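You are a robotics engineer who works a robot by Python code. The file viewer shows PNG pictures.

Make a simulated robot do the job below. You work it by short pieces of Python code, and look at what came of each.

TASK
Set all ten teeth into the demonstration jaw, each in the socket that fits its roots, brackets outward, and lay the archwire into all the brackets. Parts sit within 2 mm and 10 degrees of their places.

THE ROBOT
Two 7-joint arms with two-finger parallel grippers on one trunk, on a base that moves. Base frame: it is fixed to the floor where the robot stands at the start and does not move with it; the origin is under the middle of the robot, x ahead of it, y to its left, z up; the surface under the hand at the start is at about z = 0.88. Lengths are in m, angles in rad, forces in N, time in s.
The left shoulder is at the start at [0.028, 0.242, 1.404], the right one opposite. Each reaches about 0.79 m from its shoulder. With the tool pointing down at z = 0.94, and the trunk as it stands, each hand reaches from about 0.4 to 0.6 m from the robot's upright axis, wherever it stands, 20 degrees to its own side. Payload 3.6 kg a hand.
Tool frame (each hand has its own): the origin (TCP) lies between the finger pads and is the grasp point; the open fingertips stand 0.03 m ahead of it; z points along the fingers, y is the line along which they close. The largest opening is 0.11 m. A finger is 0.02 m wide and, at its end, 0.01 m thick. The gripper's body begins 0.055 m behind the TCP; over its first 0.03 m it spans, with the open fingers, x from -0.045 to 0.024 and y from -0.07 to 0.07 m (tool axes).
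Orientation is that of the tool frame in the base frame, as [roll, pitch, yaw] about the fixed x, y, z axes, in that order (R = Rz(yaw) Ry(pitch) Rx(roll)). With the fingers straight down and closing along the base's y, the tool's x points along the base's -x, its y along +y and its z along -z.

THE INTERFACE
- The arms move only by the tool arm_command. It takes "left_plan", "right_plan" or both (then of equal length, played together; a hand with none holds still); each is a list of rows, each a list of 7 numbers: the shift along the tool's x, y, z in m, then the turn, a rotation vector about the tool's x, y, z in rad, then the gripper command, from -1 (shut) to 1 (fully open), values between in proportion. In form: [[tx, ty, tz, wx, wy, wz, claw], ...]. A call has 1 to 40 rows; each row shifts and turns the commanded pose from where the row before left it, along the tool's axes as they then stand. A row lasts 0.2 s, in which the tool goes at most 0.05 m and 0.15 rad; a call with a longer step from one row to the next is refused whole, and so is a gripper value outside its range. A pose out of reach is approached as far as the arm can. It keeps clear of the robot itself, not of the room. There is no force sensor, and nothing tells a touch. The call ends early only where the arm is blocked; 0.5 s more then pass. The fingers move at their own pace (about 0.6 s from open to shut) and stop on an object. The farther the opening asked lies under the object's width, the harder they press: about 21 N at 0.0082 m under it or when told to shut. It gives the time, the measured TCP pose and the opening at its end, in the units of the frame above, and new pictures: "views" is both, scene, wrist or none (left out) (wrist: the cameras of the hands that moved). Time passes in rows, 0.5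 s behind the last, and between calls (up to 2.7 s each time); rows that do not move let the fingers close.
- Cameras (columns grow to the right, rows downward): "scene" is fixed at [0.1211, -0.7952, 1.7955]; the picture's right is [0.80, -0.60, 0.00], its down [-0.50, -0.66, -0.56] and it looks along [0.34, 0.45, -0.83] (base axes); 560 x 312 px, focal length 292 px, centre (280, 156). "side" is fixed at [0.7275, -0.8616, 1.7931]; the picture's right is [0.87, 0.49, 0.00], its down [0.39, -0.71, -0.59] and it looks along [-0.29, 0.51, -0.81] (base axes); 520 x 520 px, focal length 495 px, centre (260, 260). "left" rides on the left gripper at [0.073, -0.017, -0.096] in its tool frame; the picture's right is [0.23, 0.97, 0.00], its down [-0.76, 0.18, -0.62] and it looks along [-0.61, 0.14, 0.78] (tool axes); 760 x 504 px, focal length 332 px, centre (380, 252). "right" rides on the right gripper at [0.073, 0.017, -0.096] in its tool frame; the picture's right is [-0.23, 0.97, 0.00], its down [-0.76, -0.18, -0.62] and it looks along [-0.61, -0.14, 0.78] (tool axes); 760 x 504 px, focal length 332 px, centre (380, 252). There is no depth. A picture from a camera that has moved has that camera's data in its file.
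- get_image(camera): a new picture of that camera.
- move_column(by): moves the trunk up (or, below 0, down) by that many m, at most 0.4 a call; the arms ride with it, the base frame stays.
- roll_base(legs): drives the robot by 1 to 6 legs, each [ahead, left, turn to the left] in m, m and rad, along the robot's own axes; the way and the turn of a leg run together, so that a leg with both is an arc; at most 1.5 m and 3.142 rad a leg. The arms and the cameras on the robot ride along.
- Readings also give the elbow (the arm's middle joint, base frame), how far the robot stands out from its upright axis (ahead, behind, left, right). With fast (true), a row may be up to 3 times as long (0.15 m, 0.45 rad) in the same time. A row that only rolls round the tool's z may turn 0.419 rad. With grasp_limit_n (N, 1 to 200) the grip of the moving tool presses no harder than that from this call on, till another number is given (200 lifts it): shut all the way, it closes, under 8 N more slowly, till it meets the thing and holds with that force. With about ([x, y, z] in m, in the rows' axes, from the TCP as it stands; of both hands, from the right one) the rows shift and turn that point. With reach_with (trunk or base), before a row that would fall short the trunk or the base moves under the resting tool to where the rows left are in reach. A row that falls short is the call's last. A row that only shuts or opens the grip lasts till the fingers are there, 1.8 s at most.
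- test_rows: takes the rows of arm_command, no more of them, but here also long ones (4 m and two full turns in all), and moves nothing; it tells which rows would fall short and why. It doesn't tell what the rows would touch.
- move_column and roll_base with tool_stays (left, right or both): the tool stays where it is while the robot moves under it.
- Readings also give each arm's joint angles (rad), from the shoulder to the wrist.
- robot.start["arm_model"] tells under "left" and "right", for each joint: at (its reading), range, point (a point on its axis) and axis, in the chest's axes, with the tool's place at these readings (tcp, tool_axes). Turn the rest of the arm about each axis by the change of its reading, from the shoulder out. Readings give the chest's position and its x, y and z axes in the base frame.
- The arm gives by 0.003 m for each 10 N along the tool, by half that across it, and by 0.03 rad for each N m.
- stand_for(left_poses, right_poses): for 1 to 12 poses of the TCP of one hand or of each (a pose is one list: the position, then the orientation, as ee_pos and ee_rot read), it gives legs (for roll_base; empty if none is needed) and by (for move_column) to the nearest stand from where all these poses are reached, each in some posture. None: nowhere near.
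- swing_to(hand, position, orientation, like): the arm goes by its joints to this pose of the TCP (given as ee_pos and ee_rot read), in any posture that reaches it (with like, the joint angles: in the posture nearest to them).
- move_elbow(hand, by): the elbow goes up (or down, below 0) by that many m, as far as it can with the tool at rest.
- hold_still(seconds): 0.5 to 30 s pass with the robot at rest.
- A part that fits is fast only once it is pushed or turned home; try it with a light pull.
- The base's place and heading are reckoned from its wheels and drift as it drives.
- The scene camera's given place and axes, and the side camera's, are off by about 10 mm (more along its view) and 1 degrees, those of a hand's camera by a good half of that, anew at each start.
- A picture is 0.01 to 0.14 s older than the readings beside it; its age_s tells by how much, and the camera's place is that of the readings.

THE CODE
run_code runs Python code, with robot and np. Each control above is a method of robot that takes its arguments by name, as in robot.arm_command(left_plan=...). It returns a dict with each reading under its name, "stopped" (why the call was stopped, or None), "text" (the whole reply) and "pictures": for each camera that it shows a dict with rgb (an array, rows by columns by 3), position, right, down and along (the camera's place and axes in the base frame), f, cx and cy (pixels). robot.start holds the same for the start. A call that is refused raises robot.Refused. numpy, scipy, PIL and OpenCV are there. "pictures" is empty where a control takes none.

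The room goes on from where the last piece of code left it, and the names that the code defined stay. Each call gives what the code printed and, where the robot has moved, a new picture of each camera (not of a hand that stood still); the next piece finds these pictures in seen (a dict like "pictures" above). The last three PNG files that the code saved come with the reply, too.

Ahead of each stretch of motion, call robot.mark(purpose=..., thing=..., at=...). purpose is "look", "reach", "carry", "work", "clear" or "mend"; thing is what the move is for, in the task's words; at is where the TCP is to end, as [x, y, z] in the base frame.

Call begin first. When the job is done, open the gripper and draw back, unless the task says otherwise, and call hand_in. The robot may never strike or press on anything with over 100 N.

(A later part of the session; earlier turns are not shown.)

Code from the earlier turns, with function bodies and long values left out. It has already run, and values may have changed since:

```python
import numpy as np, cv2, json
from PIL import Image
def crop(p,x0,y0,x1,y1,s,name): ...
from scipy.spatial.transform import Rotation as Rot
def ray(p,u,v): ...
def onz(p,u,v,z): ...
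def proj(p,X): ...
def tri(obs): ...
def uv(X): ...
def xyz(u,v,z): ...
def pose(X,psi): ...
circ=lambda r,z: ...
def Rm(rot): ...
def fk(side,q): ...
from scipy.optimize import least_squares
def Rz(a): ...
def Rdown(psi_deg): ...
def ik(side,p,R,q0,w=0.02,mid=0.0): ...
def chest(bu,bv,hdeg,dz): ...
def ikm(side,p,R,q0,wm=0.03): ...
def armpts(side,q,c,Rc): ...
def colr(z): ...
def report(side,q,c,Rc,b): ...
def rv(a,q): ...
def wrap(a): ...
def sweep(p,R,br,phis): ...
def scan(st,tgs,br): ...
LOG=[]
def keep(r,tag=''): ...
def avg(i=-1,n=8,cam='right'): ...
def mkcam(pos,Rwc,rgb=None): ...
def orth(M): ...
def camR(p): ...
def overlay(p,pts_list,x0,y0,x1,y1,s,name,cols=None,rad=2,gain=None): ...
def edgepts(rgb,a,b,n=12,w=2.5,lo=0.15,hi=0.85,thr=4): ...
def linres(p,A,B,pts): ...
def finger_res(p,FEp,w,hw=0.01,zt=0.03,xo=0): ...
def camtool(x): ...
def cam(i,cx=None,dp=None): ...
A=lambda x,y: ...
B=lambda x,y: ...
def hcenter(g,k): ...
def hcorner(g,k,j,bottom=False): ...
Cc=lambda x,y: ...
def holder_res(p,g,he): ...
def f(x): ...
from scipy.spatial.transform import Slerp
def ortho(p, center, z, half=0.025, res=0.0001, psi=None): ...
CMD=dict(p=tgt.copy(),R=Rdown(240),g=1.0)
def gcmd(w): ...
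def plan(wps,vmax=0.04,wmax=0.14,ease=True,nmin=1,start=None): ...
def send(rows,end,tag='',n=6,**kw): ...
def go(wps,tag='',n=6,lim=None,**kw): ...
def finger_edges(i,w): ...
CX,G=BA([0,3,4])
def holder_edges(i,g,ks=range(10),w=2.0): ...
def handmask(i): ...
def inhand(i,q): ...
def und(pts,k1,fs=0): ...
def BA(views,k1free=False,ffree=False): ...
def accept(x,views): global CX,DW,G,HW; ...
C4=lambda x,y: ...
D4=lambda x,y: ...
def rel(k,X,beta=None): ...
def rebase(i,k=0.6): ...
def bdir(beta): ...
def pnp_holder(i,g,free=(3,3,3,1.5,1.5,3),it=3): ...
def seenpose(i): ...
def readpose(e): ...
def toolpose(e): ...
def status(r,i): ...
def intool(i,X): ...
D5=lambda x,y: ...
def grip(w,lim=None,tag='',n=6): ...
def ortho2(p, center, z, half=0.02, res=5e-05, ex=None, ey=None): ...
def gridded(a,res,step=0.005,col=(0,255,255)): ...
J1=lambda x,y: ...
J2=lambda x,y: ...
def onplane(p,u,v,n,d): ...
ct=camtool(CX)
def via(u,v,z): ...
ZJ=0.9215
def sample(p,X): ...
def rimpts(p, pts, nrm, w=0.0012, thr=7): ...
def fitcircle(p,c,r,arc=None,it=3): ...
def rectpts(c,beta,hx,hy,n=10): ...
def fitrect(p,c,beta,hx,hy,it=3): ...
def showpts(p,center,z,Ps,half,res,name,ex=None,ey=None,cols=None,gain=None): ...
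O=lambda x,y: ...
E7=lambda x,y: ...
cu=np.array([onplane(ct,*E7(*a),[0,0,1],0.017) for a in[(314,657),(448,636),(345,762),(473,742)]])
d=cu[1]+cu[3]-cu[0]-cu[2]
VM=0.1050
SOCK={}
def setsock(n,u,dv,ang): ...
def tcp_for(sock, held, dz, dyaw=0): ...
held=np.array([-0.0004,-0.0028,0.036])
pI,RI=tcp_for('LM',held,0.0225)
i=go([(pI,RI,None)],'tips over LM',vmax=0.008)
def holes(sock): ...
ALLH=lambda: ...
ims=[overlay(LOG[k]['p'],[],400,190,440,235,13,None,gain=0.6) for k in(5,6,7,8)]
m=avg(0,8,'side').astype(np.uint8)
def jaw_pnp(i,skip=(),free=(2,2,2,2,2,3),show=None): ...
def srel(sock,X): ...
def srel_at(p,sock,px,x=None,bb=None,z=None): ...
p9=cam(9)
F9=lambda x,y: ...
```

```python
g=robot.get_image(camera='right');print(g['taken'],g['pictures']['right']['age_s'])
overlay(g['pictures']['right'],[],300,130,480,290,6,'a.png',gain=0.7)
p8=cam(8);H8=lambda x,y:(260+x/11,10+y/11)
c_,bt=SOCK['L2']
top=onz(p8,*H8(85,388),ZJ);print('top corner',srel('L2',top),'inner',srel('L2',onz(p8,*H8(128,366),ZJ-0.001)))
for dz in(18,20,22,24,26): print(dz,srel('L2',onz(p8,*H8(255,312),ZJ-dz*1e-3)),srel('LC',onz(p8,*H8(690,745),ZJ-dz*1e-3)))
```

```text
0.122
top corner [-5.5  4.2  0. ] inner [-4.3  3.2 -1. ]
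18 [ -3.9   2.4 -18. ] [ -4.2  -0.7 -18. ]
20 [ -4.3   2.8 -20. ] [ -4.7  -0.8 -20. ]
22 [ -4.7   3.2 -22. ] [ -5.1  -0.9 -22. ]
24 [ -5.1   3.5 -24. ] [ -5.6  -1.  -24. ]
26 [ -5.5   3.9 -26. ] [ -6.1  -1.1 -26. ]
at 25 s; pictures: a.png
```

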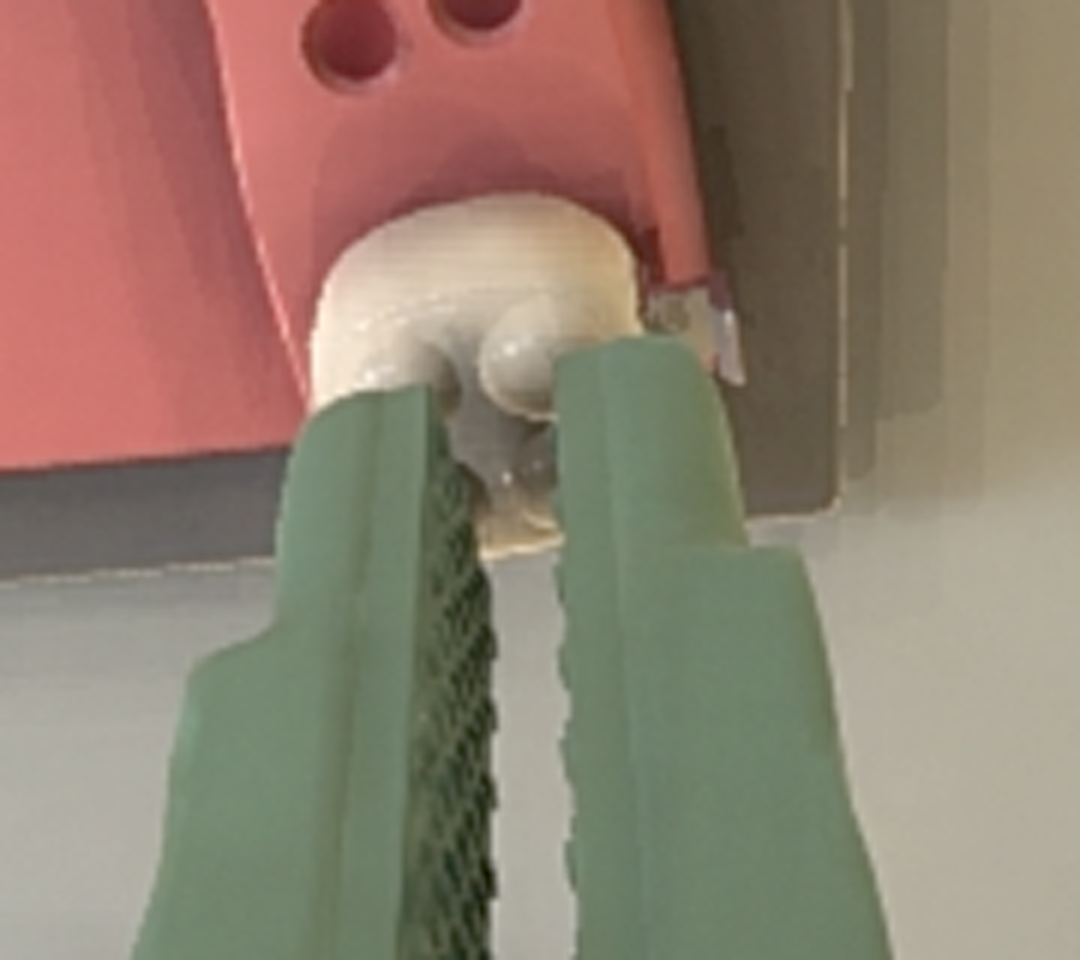

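```python
pp=CMD['p']+[0,0,-0.0095]-bdir(SOCK['LM'][1])*0.0025
robot.mark(purpose='work',thing='first molar: press it home',at=pp.tolist())
i=go([(pp,None,None)],'press LM',vmax=0.004);LOG[i]['contact']=True
jaw_pnp(i,skip=('LM',));print('seen tcp',uv(seenpose(i)[0]),'cmd',uv(CMD['p']))
print(uv(seenpose(9)[0]),uv(LOG[9]['cmd']['p']))
overlay(cam(i),[],345,160,435,240,12,'b.png',gain=0.7)
```

```text
#10 t=26.0 stopped: None uv [0.7628 0.1628 0.974 ] err mm [-0.5 -0.4  3.5] rot mrad [ 2.1 -2.6  0.7] w 0.0002 q [ 0.86  0.22 -0.63  1.09  1.31 -2.1   1.6 ] Lelb v 0.297 chest z 1.3433
jaw fit #10 11 holes dp [ 0.52  0.89  0.41 -0.35 -0.06  3.62] rms px 0.24
seen tcp [0.763  0.1639 0.9744] cmd [0.7632 0.1633 0.9705]
[0.7627 0.1664 0.9793] [0.7629 0.1658 0.98  ]
at 26 s; pictures: scene, right, side, b.png
```

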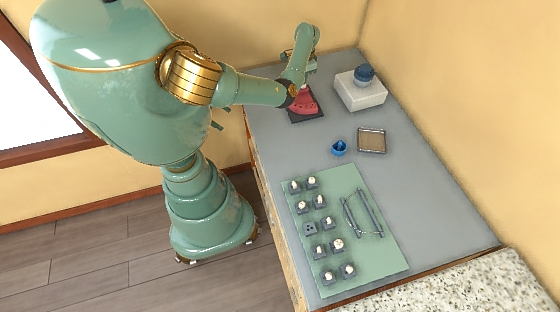

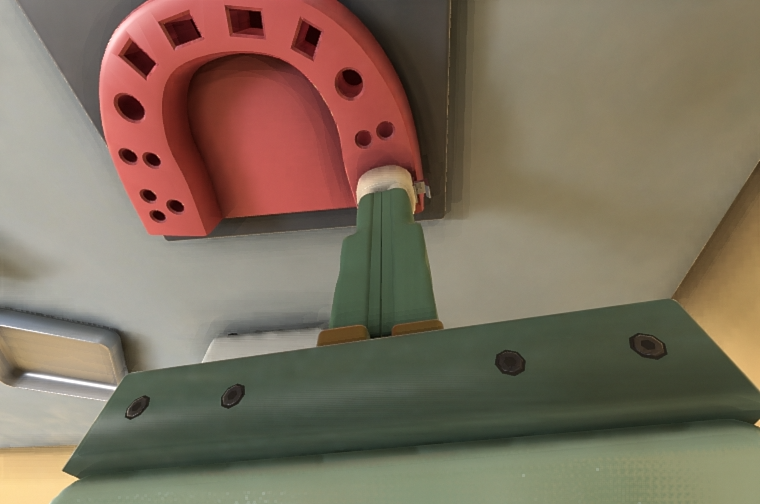

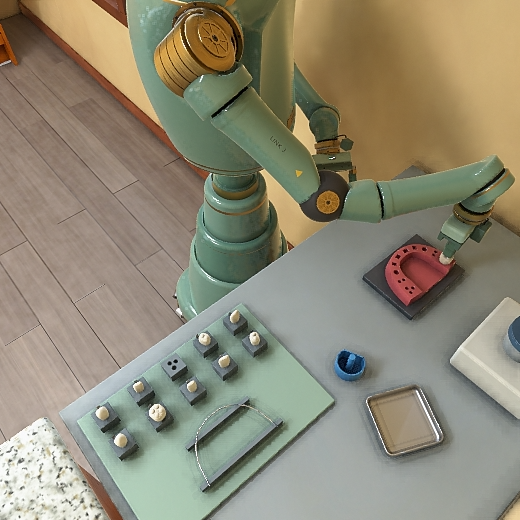

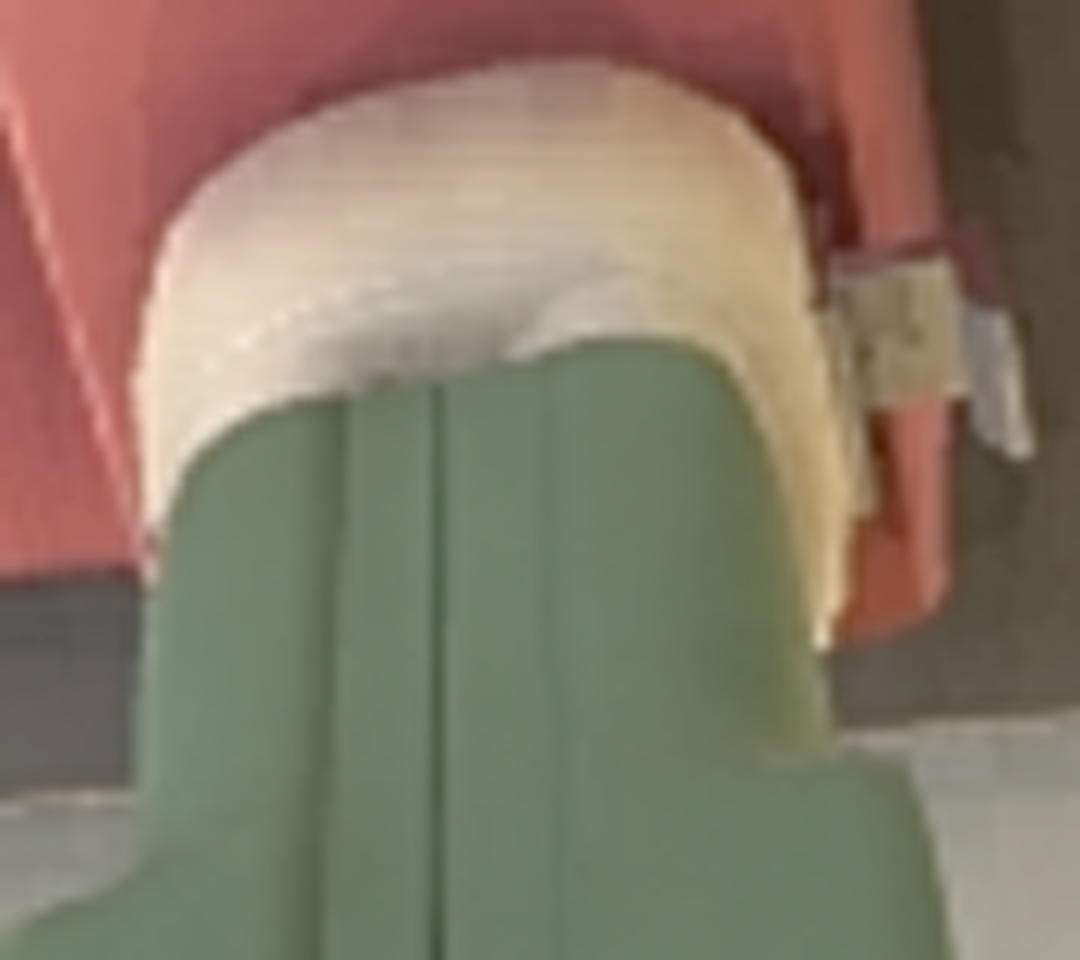

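```python
ct=camtool(CX)
print('lip now',srel_at(cam(10),'LM',(345+1005/12,160+312/12),x=3),srel_at(cam(10),'LM',(345+1030/12,160+457/12),x=-3))
im=LOG[10]['p']['rgb'].astype(float)
for y_ in(196,210,230,260,290,320):
    row=im[y_-2:y_+3,374:390].mean((0,2));j=row.argmin();dx=(row[j-1]-row[j+1])/(2*(row[j-1]-2*row[j]+row[j+1]))
    print(y_,onplane(ct,374+j+.5+dx,y_+.5,[1,0,0],0.0098)*1e3)
for k in(0,4,5,6,7,8,9):
    w=LOG[k]['w'];fe=finger_edges(k,w+0.0012);o=[]
    for nm in('Lnear','Rnear'):
        Y=np.array([onplane(ct,*q,[1,0,0],0.00975) for q in fe[nm]]);o.append(np.median(Y[:,1])*1e3 if len(Y) else np.nan)
    print(k,w,np.round(o,2),'gap',round(o[1]-o[0]-w*1e3,2),'mid',round((o[1]+o[0])/2,2))
overlay(LOG[10]['p'],[],330,175,440,345,6,'a.png',gain=0.8)
```

```text
lip now [20.8  3.  13.1] [20.9 -3.  13.8]
196 [ 9.8    -0.2407 25.425 ]
210 [ 9.8    -0.1944 14.3396]
230 [ 9.8    -0.1648  0.7453]
260 [  9.8     -0.1052 -15.8947]
290 [  9.8     -0.1983 -29.1886]
320 [  9.8     -0.1585 -40.1046]
0 0.1102 [-56.17  55.89] gap 1.86 mid -0.14
4 0.0566 [-29.19  29.24] gap 1.83 mid 0.03
5 0.0454 [-23.16  23.61] gap 1.38 mid 0.23
6 0.0328 [-17.28  17.27] gap 1.75 mid -0.0
7 0.0328 [-17.3  17.2] gap 1.7 mid -0.05
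8 0.0331 [-17.47  16.5 ] gap 0.87 mid -0.49
9 0.0071 [-4.68  4.04] gap 1.62 mid -0.32
at 26 s; pictures: a.png
```

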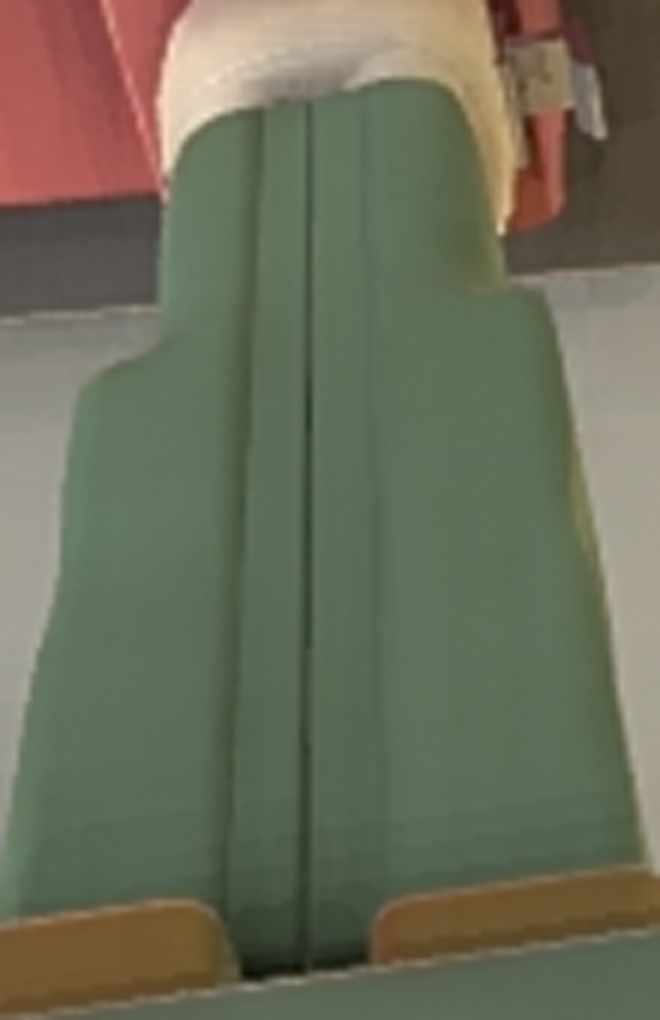

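```python
def ring_overlay(p,k,z,half=0.022,res=0.00016):
    c_=hcenter(G,k)[0];a=ortho2(p,c_,G[4]+z,half,res);n=a.shape[0]//2
    for ang in range(-40,41,10):
        d=np.array([np.sin(np.radians(ang)),np.cos(np.radians(ang))]);
        cv2.line(a,tuple((n+d*0.017/res).astype(int).tolist()),tuple((n+d*(0.021 if ang else 0.03)/res).astype(int).tolist()),(255,0,0),1)
    cv2.circle(a,(n,n),2,(255,0,0),-1);return a
rows_=[np.concatenate([ring_overlay(cam(i),r0+k,0.008) for k in range(5)],1) for i,r0 in((0,5),(0,0),(7,5),(3,0))]
Image.fromarray(np.concatenate(rows_,0)).save('a.png')
Image.fromarray(np.concatenate([gridded(ortho2(cam(i),xyz(0.745,-0.422,0),0.905,half=0.09,res=0.00025),0.00025,0.01) for i in(7,3)],1)).save('b.png')
```

```text
at 26 s; pictures: a.png, b.png
```

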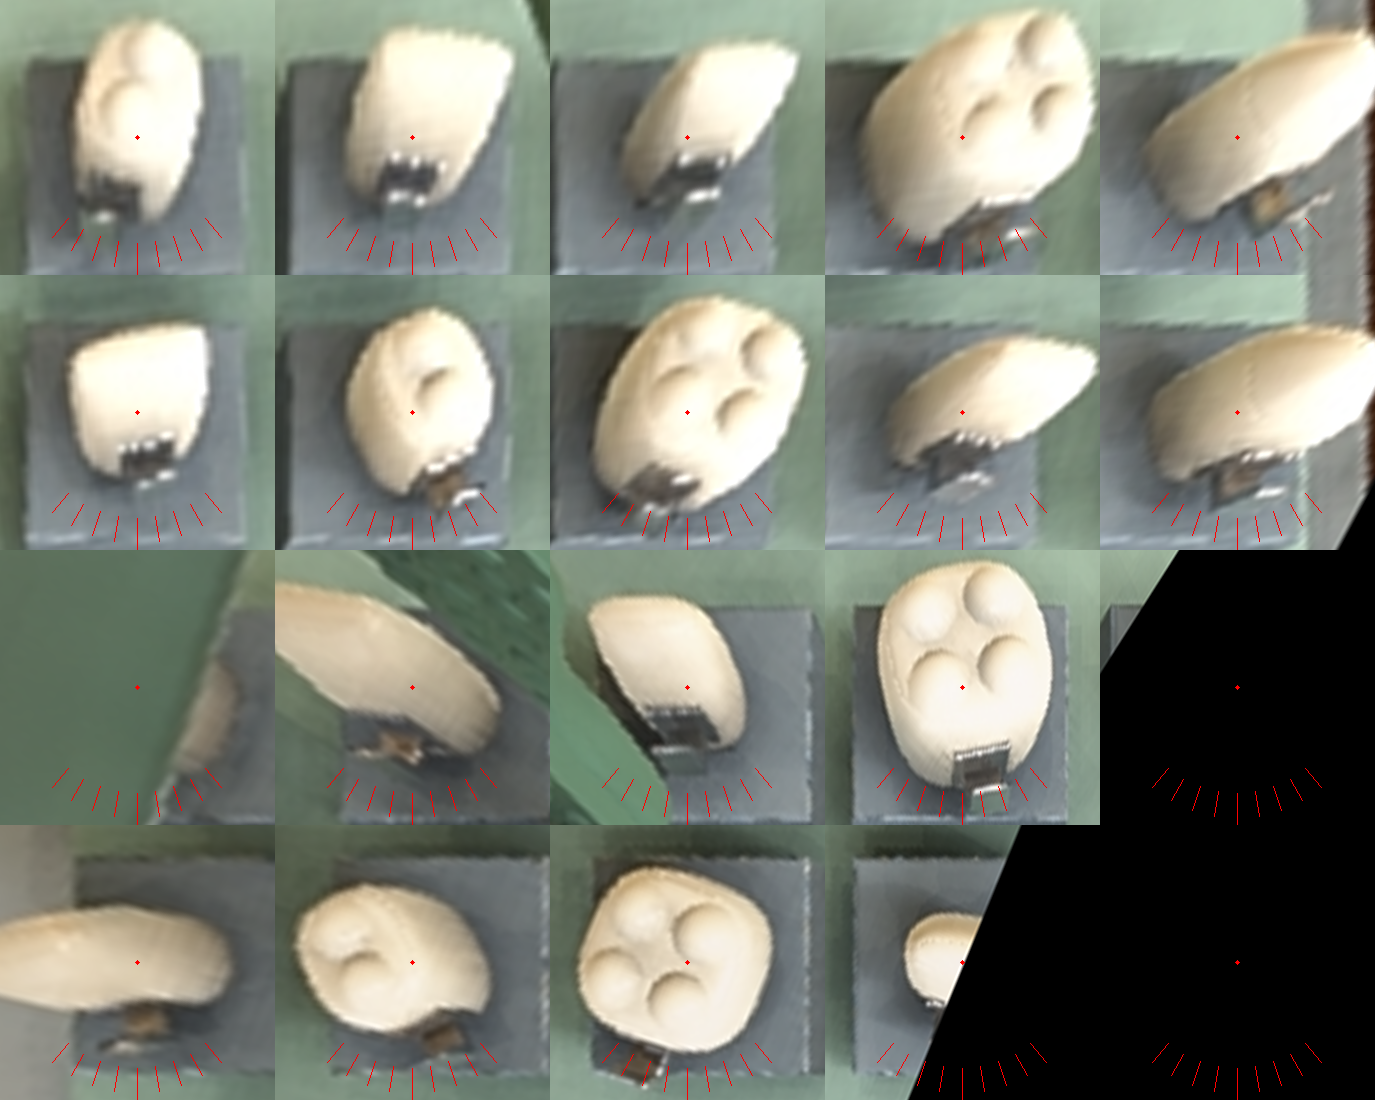

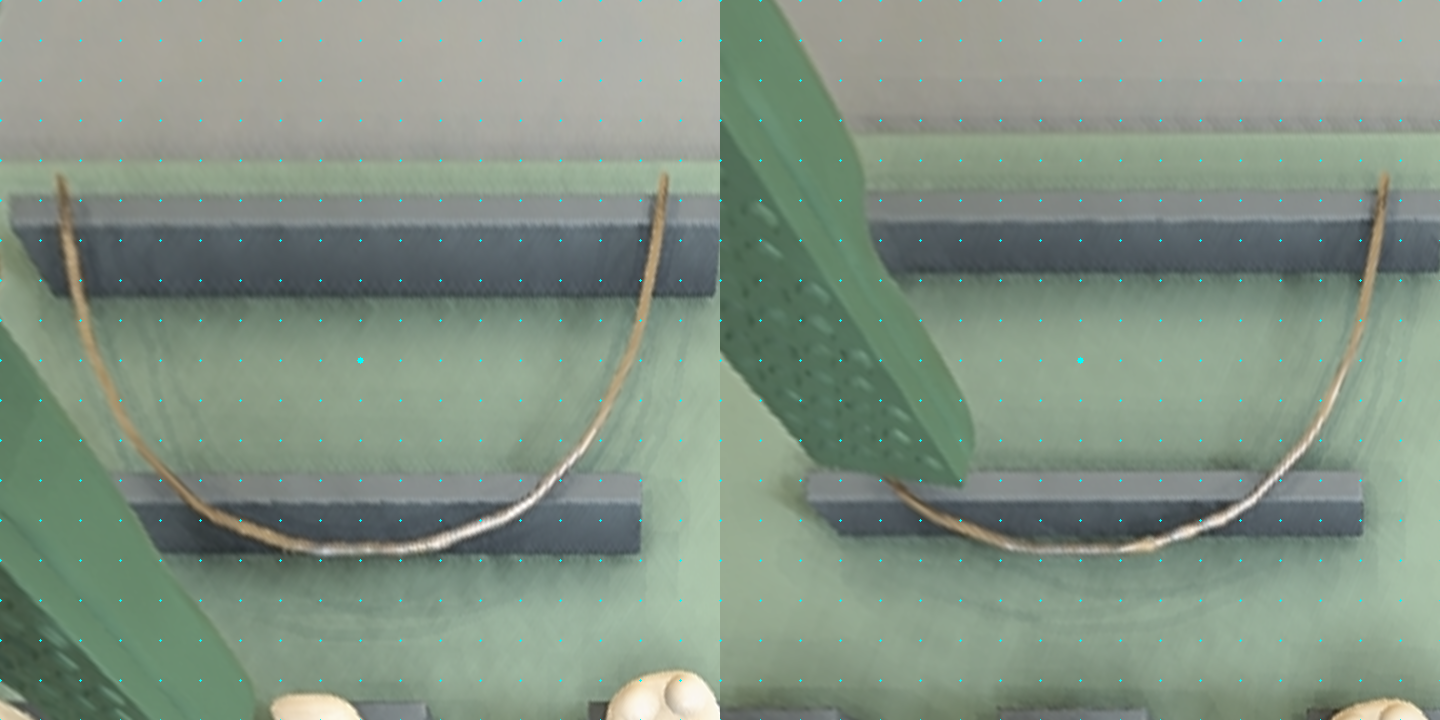

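```python
from scipy.interpolate import splprep,splev
pw=np.array([(60,178),(70,260),(88,340),(118,410),(160,470),(215,517),(290,545),(360,550),(440,540),(510,512),(565,470),(608,405),(637,335),(655,250),(665,178)],float)
W0=np.array([xyz(0.745-(y-360)*.00025,-0.422-(x-360)*.00025,0.905) for x,y in pw])
tck,_=splprep(W0[:,:2].T,s=2e-6);tt=np.linspace(0.01,0.99,90);Wc=np.c_[np.array(splev(tt,tck)).T,np.full(90,0.905)];Wd=np.array(splev(tt,tck,der=1)).T;Wn=np.c_[Wd[:,1],-Wd[:,0],np.zeros(90)];Wn/=np.linalg.norm(Wn,axis=1)[:,None]
def wirepts(i,Wc,Wn,w=0.003):
    p=cam(i);t=np.arange(-w,w,0.0001);C=sample(p,Wc[:,None,:]+t[None,:,None]*Wn[:,None,:]);out=[]
    for k in range(len(Wc)):
        q=proj(p,Wc[k])
        if not(3<q[0]<757 and 3<q[1]<500) or inhand(i,q): continue
        s=C[k,:,0]-C[k,:,1];base=np.interp(t,[t[0],t[-1]],[s[:5].mean(),s[-5:].mean()]);s=s-base
        if s.max()<10: continue
        ww=np.clip(s-0.4*s.max(),0,None);out.append(proj(p,Wc[k]+Wn[k]*(ww@t)/ww.sum()))
    return np.array(out)
WP={i:wirepts(i,Wc,Wn) for i in(0,3,4,5,6,7)}
def wcurve(c,n=400,amax=None):
    # polar form about a point 60 mm behind the apex; returns (du,dv) in mm from the apex
    a=np.linspace(-2.0,2.0,n) if amax is None else np.linspace(-amax,amax,n);s=(a/2)**2
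    r=60+c[0]*s+c[1]*s**2+c[2]*s**3+c[3]*s**4
    return np.c_[60-r*np.cos(a),r*np.sin(a)]
def wres(x):
    out=[]
    for i,Q in WP.items():
        X=uv(np.array([onz(cam(i),*q,x[3]*1e-3) for q in Q]))[:,:2]*1e3-x[:2];ca,sa=np.cos(x[2]*1e-3),np.sin(x[2]*1e-3);X=X@np.array([[ca,-sa],[sa,ca]])
        a=np.arctan2(X[:,1],60-X[:,0]);s=(a/2)**2;c=x[4:]
        out.append(np.hypot(X[:,1],60-X[:,0])-(60+c[0]*s+c[1]*s**2+c[2]*s**3+c[3]*s**4))
    return np.concatenate(out)/0.3
s=least_squares(wres,np.r_[697.5,-422,0,905,10,10,0,0],loss='soft_l1');WX=s.x;print(WX,np.sqrt(np.mean(s.fun**2))*.3)
print('ends',uv(onz(cam(7),*proj(cam(7),W0[0]),WX[3]*1e-3)),uv(onz(cam(7),*proj(cam(7),W0[-1]),WX[3]*1e-3)))
Cw=wcurve(WX[4:],2000,2.05)
for ua in(0.6805,0.6815,0.6825):
    o=[]
    for k in '12CPM':
        c_=uv(SOCK['L'+k][0]);d=Cw+[ua*1e3,0]-[c_[0]*1e3,(c_[1]-VM)*1e3];j=np.linalg.norm(d,axis=1).argmin()
        o.append((k,round(float(np.linalg.norm(d[j])),1),round(float(np.degrees(np.arctan2(d[j,1],-d[j,0]))),1)))
    print(ua,o)
```

```text
[ 696.6286 -420.8088  -23.6123  905.9825   30.3496  -65.3216   87.0639  -29.8217] 0.22996577219242553
ends [ 0.7892 -0.3477  0.906 ] [ 0.7892 -0.4982  0.906 ]
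0.6805 [('1', 9.5, 10.5), ('2', 8.6, 32.3), ('C', 11.5, 55.9), ('P', 13.0, 74.0), ('M', 15.8, 83.2)]
0.6815 [('1', 8.5, 10.1), ('2', 7.7, 31.5), ('C', 10.9, 54.6), ('P', 12.8, 73.2), ('M', 15.6, 83.1)]
0.6825 [('1', 7.5, 10.4), ('2', 6.9, 31.5), ('C', 10.3, 53.9), ('P', 12.5, 73.0), ('M', 15.5, 82.4)]
at 26 s; pictures: none, as the robot has not moved
```

```python
setsock('C',0.7155,0.0476,55)
def psi_of(R): return np.degrees(np.arctan2(R[1,0],R[0,0]))%360
def arc(p1,psi1,w1=None,ztop=1.0,bulge=None,z0free=None,z1free=None,wopen=None):
    """rounded up-over-down way; the hand turns only between the free heights"""
    p0=CMD['p'].copy();psi0=psi_of(CMD['R']);p1=np.array(p1,float)
    a=p0.copy();a[2]=max(ztop,p0[2]);b_=p1.copy();b_[2]=max(ztop,p1[2])
    ua,ub=uv(a),uv(b_);mids=[]
    if abs(ua[1]-ub[1])>0.2:
        s=(-0.2-ua[1])/(ub[1]-ua[1]);um=max(ua[0]+(ub[0]-ua[0])*s,0.665)
        if 0.05<s<0.95: mids=[xyz(um,-0.2,ztop+0.008)]
    C=[p0]+([a] if a[2]-p0[2]>0.002 else [])+mids+([b_] if b_[2]-p1[2]>0.002 else [])+[p1]
    pts=[C[0]]
    for k in range(1,len(C)-1):
        d0=C[k]-C[k-1];d1=C[k+1]-C[k];l0=np.linalg.norm(d0);l1=np.linalg.norm(d1)
        vert0=abs(d0[2])>0.9*l0;vert1=abs(d1[2])>0.9*l1
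        r0=min(l0,max(a[2]-z0free,0.002)) if(vert0 and z0free) else min(l0*(0.9 if vert0 else 0.4),0.07)
        r1=min(l1,max(b_[2]-z1free,0.002)) if(vert1 and z1free) else min(l1*(0.9 if vert1 else 0.4),0.07)
        A_,B_=C[k]-d0/l0*r0,C[k]+d1/l1*r1
        for s in np.linspace(0,1,7): pts.append((1-s)**2*A_+2*s*(1-s)*C[k]+s*s*B_)
    pts.append(C[-1]);pts=np.array(pts);keep_=np.r_[True,np.linalg.norm(np.diff(pts,axis=0),axis=1)>1e-5];pts=pts[keep_]
    h=np.r_[0,np.cumsum(np.linalg.norm(np.diff(pts[:,:2],axis=0),axis=1))];h=h/max(h[-1],1e-9)
    w0=(CMD['g']+1)*0.055
    return [(pts[k],Rdown(psi0+(psi1-psi0)*h[k]),None if w1 is None else w0+(w1-w0)*min(1,h[k]*2)) for k in range(1,len(pts))]
def slowplan(wps,vmax=0.046,v0=0.012,v1=0.012,acc=0.014,wmax=0.14):
    """rows with gentle start and end"""
    st=CMD;P=[st['p']];Rs=[st['R']];Gs=[st['g']]
    for p_,R_,w_ in wps: P.append(np.array(p_,float));Rs.append(Rs[-1] if R_ is None else R_);Gs.append(Gs[-1] if w_ is None else gcmd(w_))
    cost=[max(np.linalg.norm(P[i+1]-P[i]),np.linalg.norm(Rot.from_matrix(Rs[i].T@Rs[i+1]).as_rotvec())/wmax*vmax,1e-6) for i in range(len(wps))]
    T=np.r_[0,np.cumsum(cost)];tot=T[-1]
    for n in range(1,41):
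        k=np.arange(n);st_=np.minimum(np.minimum(v0+acc*k,v1+acc*k[::-1]),vmax)
        if st_.sum()>=tot: break
    ss=np.minimum(np.cumsum(st_)/st_.sum()*tot,tot);sl=Slerp(T,Rot.from_matrix(np.array(Rs)));P=np.array(P);rows=[];pp,Rp=P[0],Rs[0]
    for s_ in ss:
        p_=np.array([np.interp(s_,T,P[:,k]) for k in range(3)]);R_=sl(s_).as_matrix()
        rows.append([float(v) for v in np.r_[Rp.T@(p_-pp),Rot.from_matrix(Rp.T@R_).as_rotvec(),np.interp(s_,T,Gs)]]);pp,Rp=p_,R_
    return rows,dict(p=pp,R=Rp,g=Gs[-1])
def travel(wps,tag,lim=None,**kw):
    rows,end=slowplan(wps,**kw);t=robot.test_rows(right_plan=rows)['text']
    if 'every row is in reach' not in t: print(t);return None
    return send(rows,end,tag,**({'grasp_limit_n':lim} if lim else {}))
BETA={k:159.2+a for k,a in {0:12,1:22,3:-1,4:0,5:-16,6:-5,7:-3,8:8,9:22}.items()}
cT=hcenter(G,4)[0]
robot.mark(purpose='reach',thing='first canine',at=(cT+[0,0,0.036]).tolist())
i=travel(arc(cT+[0,0,0.068],BETA[4],0.04,ztop=1.0,z0free=0.98),'pre T4',lim=200)
if i:
    print(pnp_holder(i,G));crop(LOG[i]['p'],300,100,480,270,6,'a.png')
```

```text
#11 t=30.6 stopped: None uv [ 0.5733 -0.5728  0.979 ] err mm [-1.5 -0.8 -1.1] rot mrad [-2.6 -1.1  3.1] w 0.0399 q [-0.7   0.57  1.3   1.43  1.57 -2.07  0.18] Lelb v 0.299 chest z 1.343
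(array([ 0.1302,  1.2601, -0.5123, -3.9017, -5.4335,  4.3859]), np.float64(0.44824981026325217), 196)
at 31 s; pictures: scene, right, side, a.png
```

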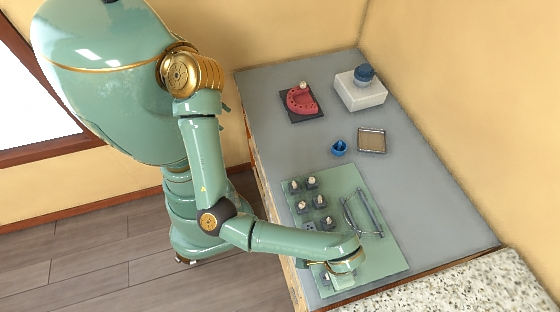

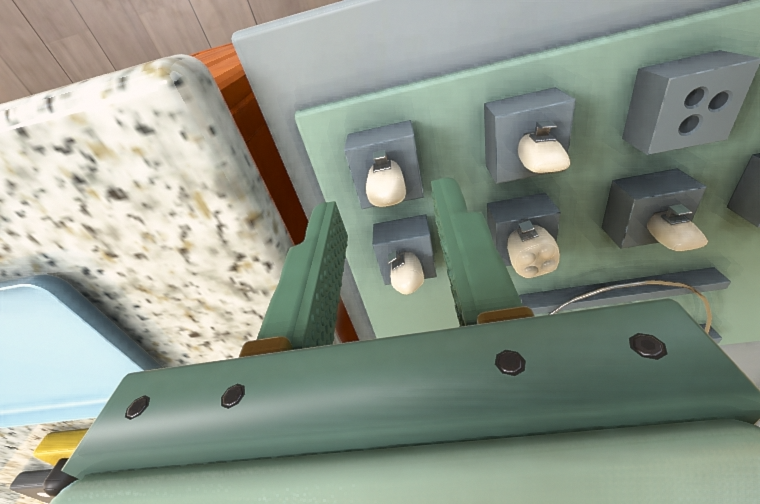

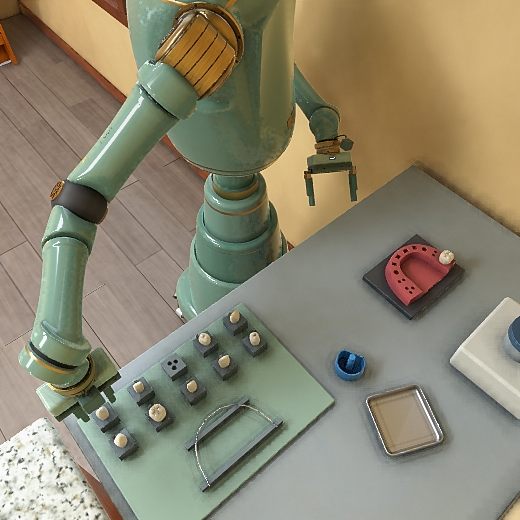

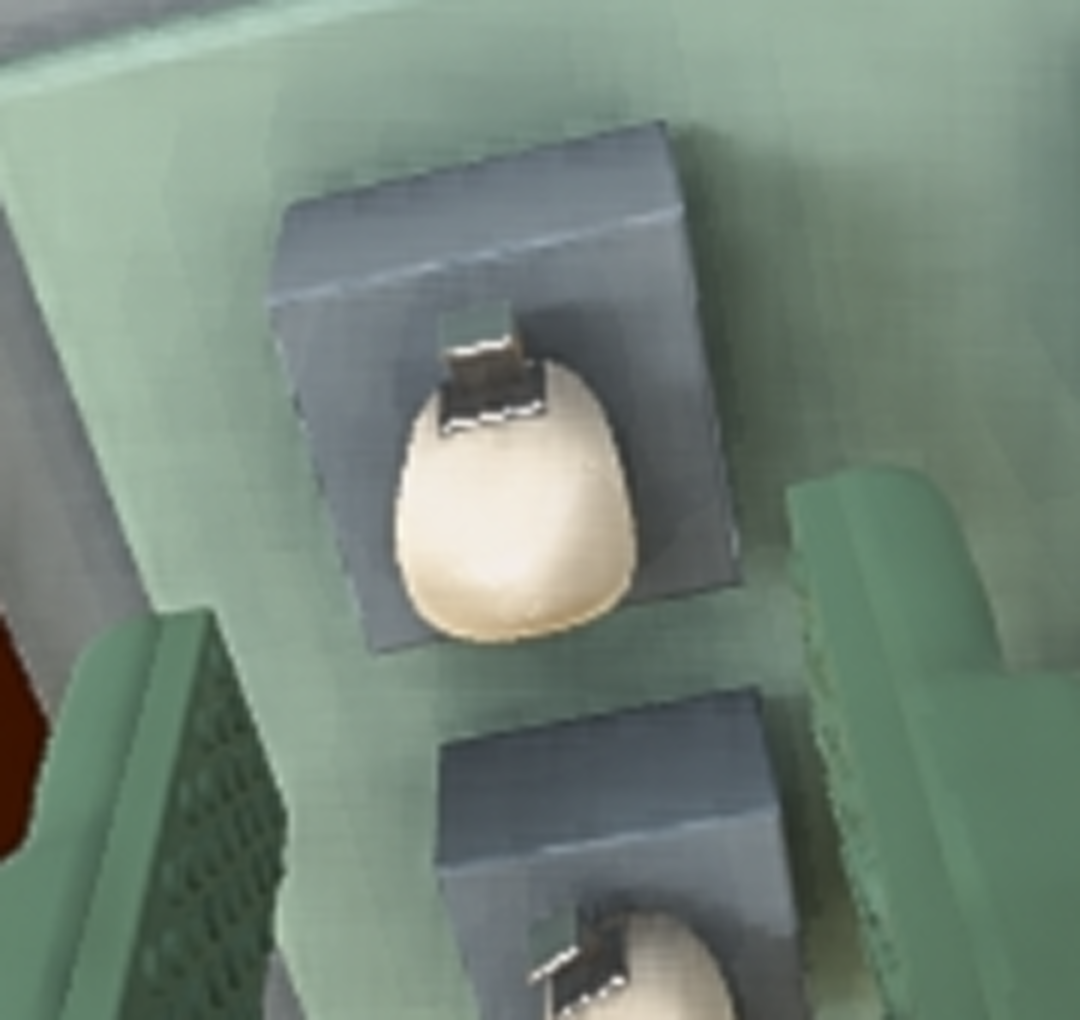

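```python
vs=[0,3,4,5,7,11];x=BA(vs);accept(x,vs);ct=camtool(CX)
def bracket_view(i,c_,beta,z=0.013,name='a.png',half=0.02,res=0.00004,gain=None):
    a=ortho2(cam(i),c_,c_[2]+z,half,res,ex=bdir(beta+90),ey=bdir(beta))
    if gain: a=(255*(a/255.)**gain).astype(np.uint8)
    a=gridded(a,res,0.002,(255,0,0));cv2.line(a,(a.shape[0]//2,0),(a.shape[0]//2,a.shape[0]),(0,0,255),1)
    if name: Image.fromarray(a).save(name)
    return a
Image.fromarray(np.concatenate([bracket_view(11,hcenter(G,k)[0],BETA[k],name=None,res=0.00006) for k in(4,9)],1)).save('a.png')
```

```text
cam [ 0.6583 -2.1961  0.3771  8.2165  1.7359  2.2969] [0.1672 0.1868 0.2971 0.8351 1.0246 1.3039]
grid [ 575.1688 -422.3278   -4.3915  888.7999  911.8379   17.9157   62.0066   74.8738] [0.3058 0.3846 1.4169 0.7678 0.704  0.0612 0.2107 0.2501]
hw,dw,k1,fs [-0.2334  1.8438  0.     -0.    ] [0.044  0.2057 0.01   0.01  ] 0.9122355850055828 361.3254060929204
0 [-2.8604  0.3454 -0.1169 -0.6575 -0.0644 -1.4168]
3 [ 0.5582  0.565   0.9845  1.9191 -1.2482  0.5512]
4 [-0.5377 -0.1319 -0.0327 -0.8412  0.9806 -0.0352]
5 [ 0.0023 -0.255  -0.1841 -1.7933  1.7146 -0.6174]
7 [-0.0664 -0.4933  0.2401 -0.0279 -0.0297 -1.6396]
11 [ 0.0615  0.752  -0.3469 -1.6632 -1.174   3.365 ]
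at 31 s; pictures: a.png
```

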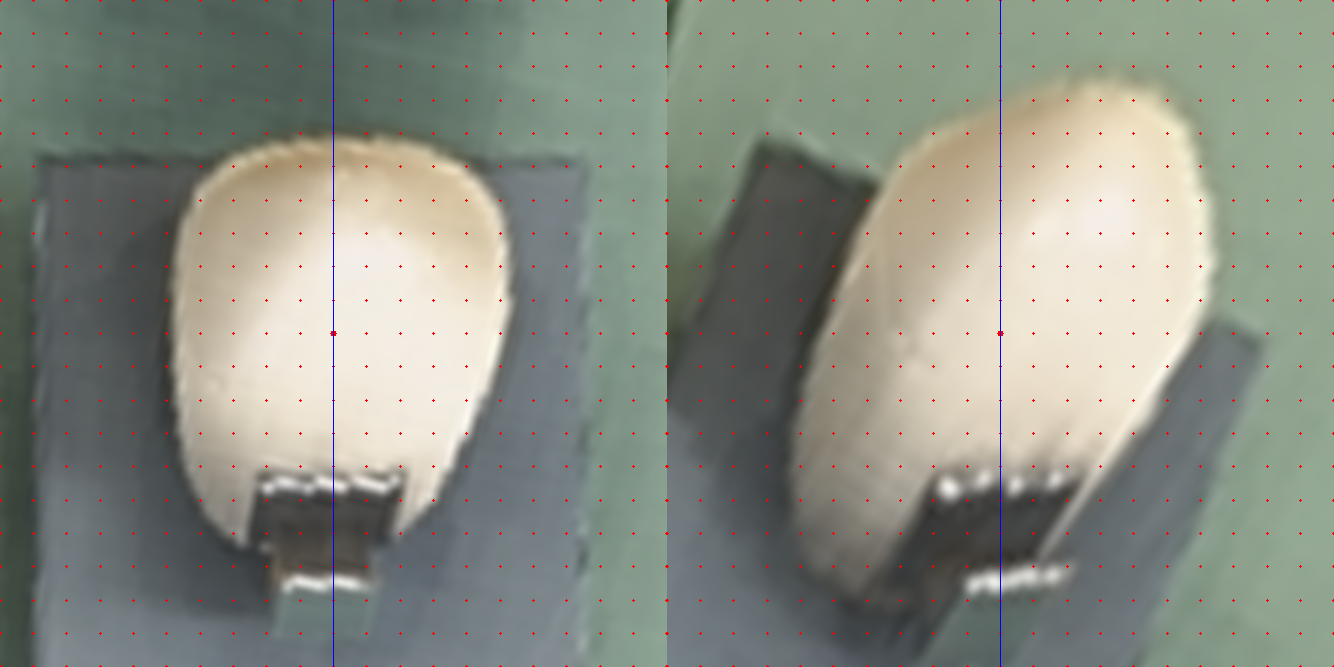

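```python
BETA[4]=158.2;BETA[9]=185.0
def bias(i): return seenpose(i)[0]-LOG[i]['cmd']['p']
print(bias(11)*1e3)
def descend_close(p_,psi,wopen,tag,wclose=0.0):
    rows,end=slowplan([(p_,Rdown(psi),wopen)],v0=0.012,v1=0.006,acc=0.008,vmax=0.02)
    rows+=[[0,0,0,0,0,0,gcmd(wopen)],[0,0,0,0,0,0,gcmd(wclose)]];end['g']=gcmd(wclose)
    return send(rows,end,tag)
pg=hcenter(G,4)[0]+[0,0,0.036]-bias(11)*0.7
robot.mark(purpose='reach',thing='first canine',at=pg.tolist())
i=descend_close(pg,BETA[4],0.027,'closed T4')
print(pnp_holder(i,G));print('holder top in tool',intool(i,hcenter(G,4)[0])*1e3);crop(LOG[i]['p'],310,120,470,270,6,'a.png')
```

```text
[-0.5232  0.4511 -0.8029]
#12 t=32.0 stopped: None uv [ 0.5746 -0.5719  0.9484] err mm [-0.3  0.5  0. ] rot mrad [-2.6 -0.5 -2.2] w 0.0172 q [-0.65  0.56  1.26  1.35  1.47 -1.98  0.11] Lelb v 0.299 chest z 1.343
(array([ 0.3644, -0.0195,  0.351 , -3.9366, -0.4431, -2.4514]), np.float64(0.36467228262181667), 134)
holder top in tool [ 0.7287  0.0597 36.9118]
at 32 s; pictures: scene, right, side, a.png
```

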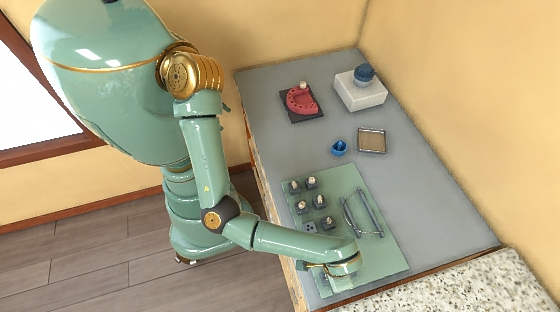

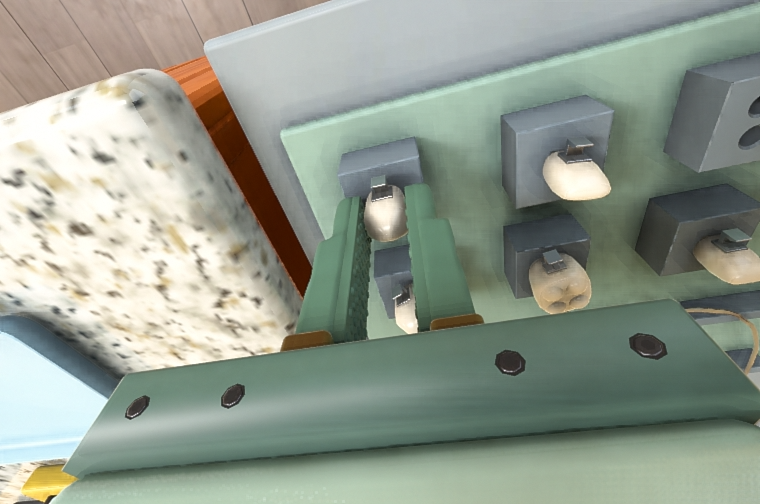

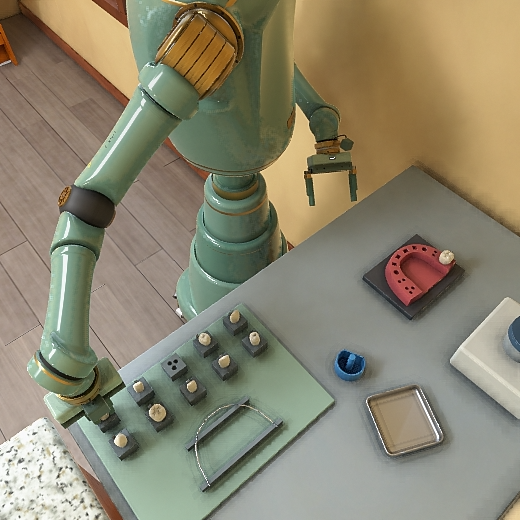

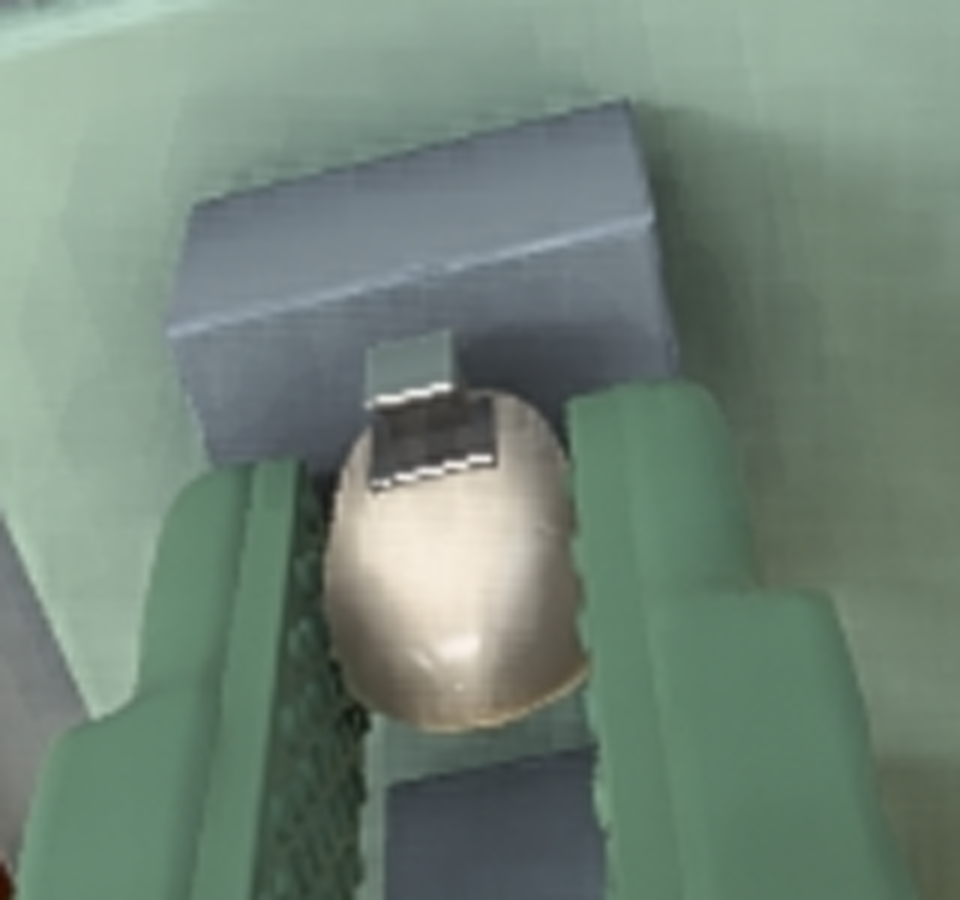

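```python
def toolview(i,z,name='a.png',half=0.02,res=0.00005,c=(0,0),gain=None):
    p=camtool(CX);p['rgb']=LOG[i]['p']['rgb']
    a=ortho2(p,c,z,half,res,ex=np.array([0,1.,0]),ey=np.array([-1.,0,0]))
    if gain: a=(255*(a/255.)**gain).astype(np.uint8)
    a=gridded(a,res,0.002,(255,0,0));n=a.shape[0];cv2.line(a,(n//2,0),(n//2,n),(0,0,255),1);cv2.line(a,(0,n//2),(n,n//2),(0,0,255),1)
    if name: Image.fromarray(a).save(name)
    return a
def lift(tag,dz=0.035):
    rows,end=slowplan([(CMD['p']+[0,0,dz],None,None)],v0=0.008,v1=0.012,acc=0.008);return send(rows,end,tag)
robot.mark(purpose='carry',thing='first canine',at=(SOCK['LC'][0]+[0,0,0.037]).tolist())
i=lift('lift T4')
Image.fromarray(np.concatenate([overlay(LOG[i]['p'],[],330,130,440,260,6,None)[:780,:660],np.pad(toolview(i,0.0239,None,res=0.00006),((0,113),(0,0),(0,0)))],1)).save('a.png')
```

```text
#13 t=33.0 stopped: None uv [ 0.5746 -0.573   0.9831] err mm [-0.6 -0.6 -0.3] rot mrad [-0.7 -1.6 -3.5] w 0.0172 q [-0.69  0.58  1.31  1.42  1.57 -2.09  0.21] Lelb v 0.3 chest z 1.345
at 33 s; pictures: scene, right, side, a.png
```

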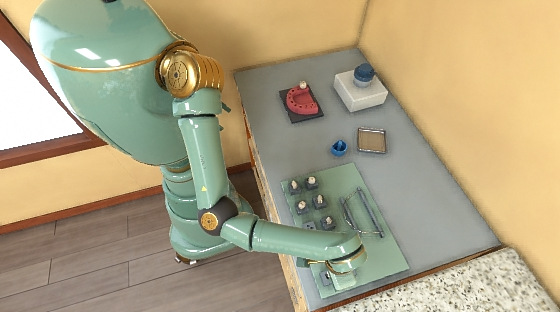

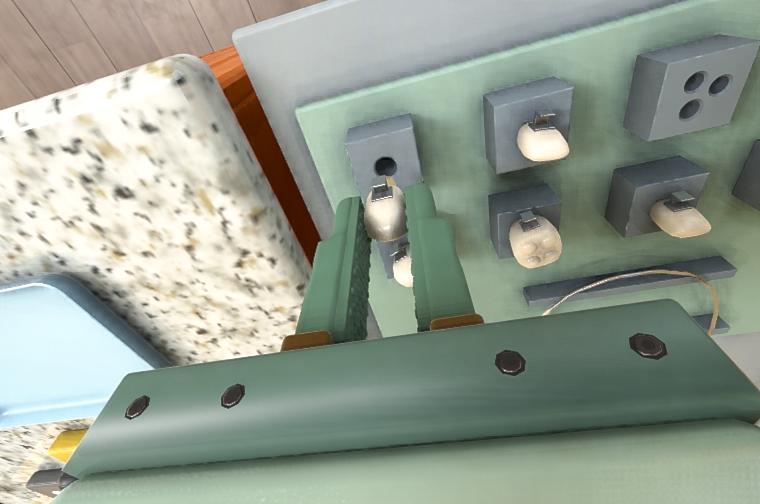

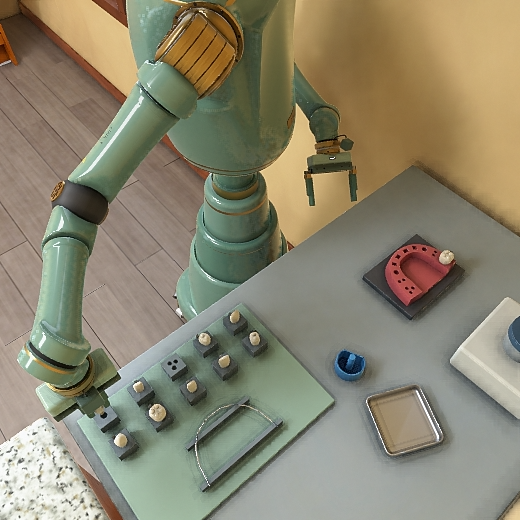

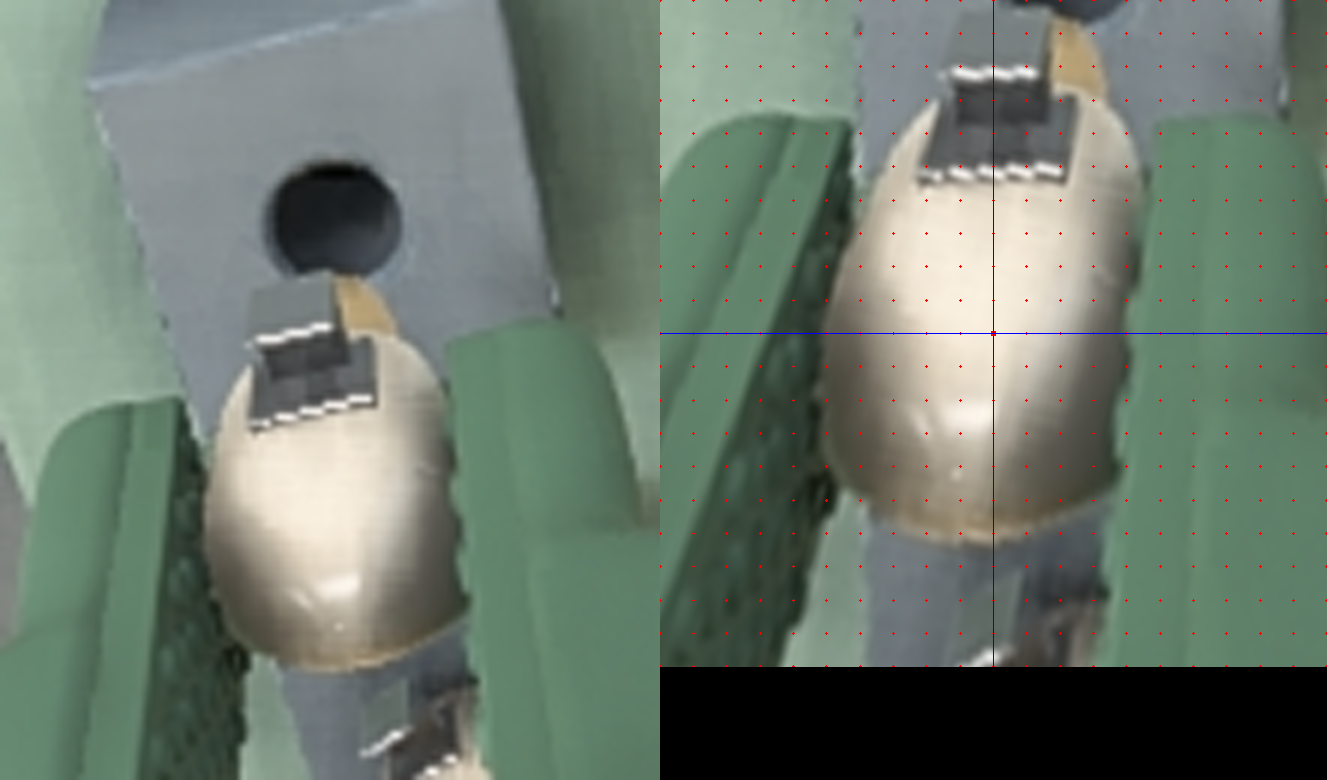

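```python
def md_for(sock,held,dz,dyaw=0):
    c_,bt=SOCK[sock];R=Rdown(bt+dyaw);return c_+[0,0,dz]-R@np.array(held),bt+dyaw
held=np.array([0.0006,0,0.0369])
pI,ps=md_for('LC',held,0.030)
i=travel(arc(pI,ps,ztop=1.015),'over LC')
if i:
    jaw_pnp(i,skip=('LM','LC'));print('bias',bias(i)*1e3,'socket in tool',intool(i,SOCK['LC'][0])*1e3)
    overlay(cam(i),[ALLH()],310,110,470,260,7,'a.png',cols=[(0,255,255)],rad=1,gain=0.8)
```

```text
#14 t=37.5 stopped: None uv [0.7168 0.1509 0.9879] err mm [ 0.4 -1.4 -0.5] rot mrad [-2.6  2.3 -0.9] w 0.0172 q [ 0.96  0.44 -1.05  1.39  1.63 -2.01  2.96] Lelb v 0.3 chest z 1.3442
jaw fit #14 2 holes dp [ 1.53 -0.37  0.7  -0.12 -0.09  0.12] rms px 0.17
bias [ 1.7016 -0.9446  0.4886] socket in tool [ 1.9955 -1.3454 67.3883]
at 37 s; pictures: scene, right, side, a.png
```

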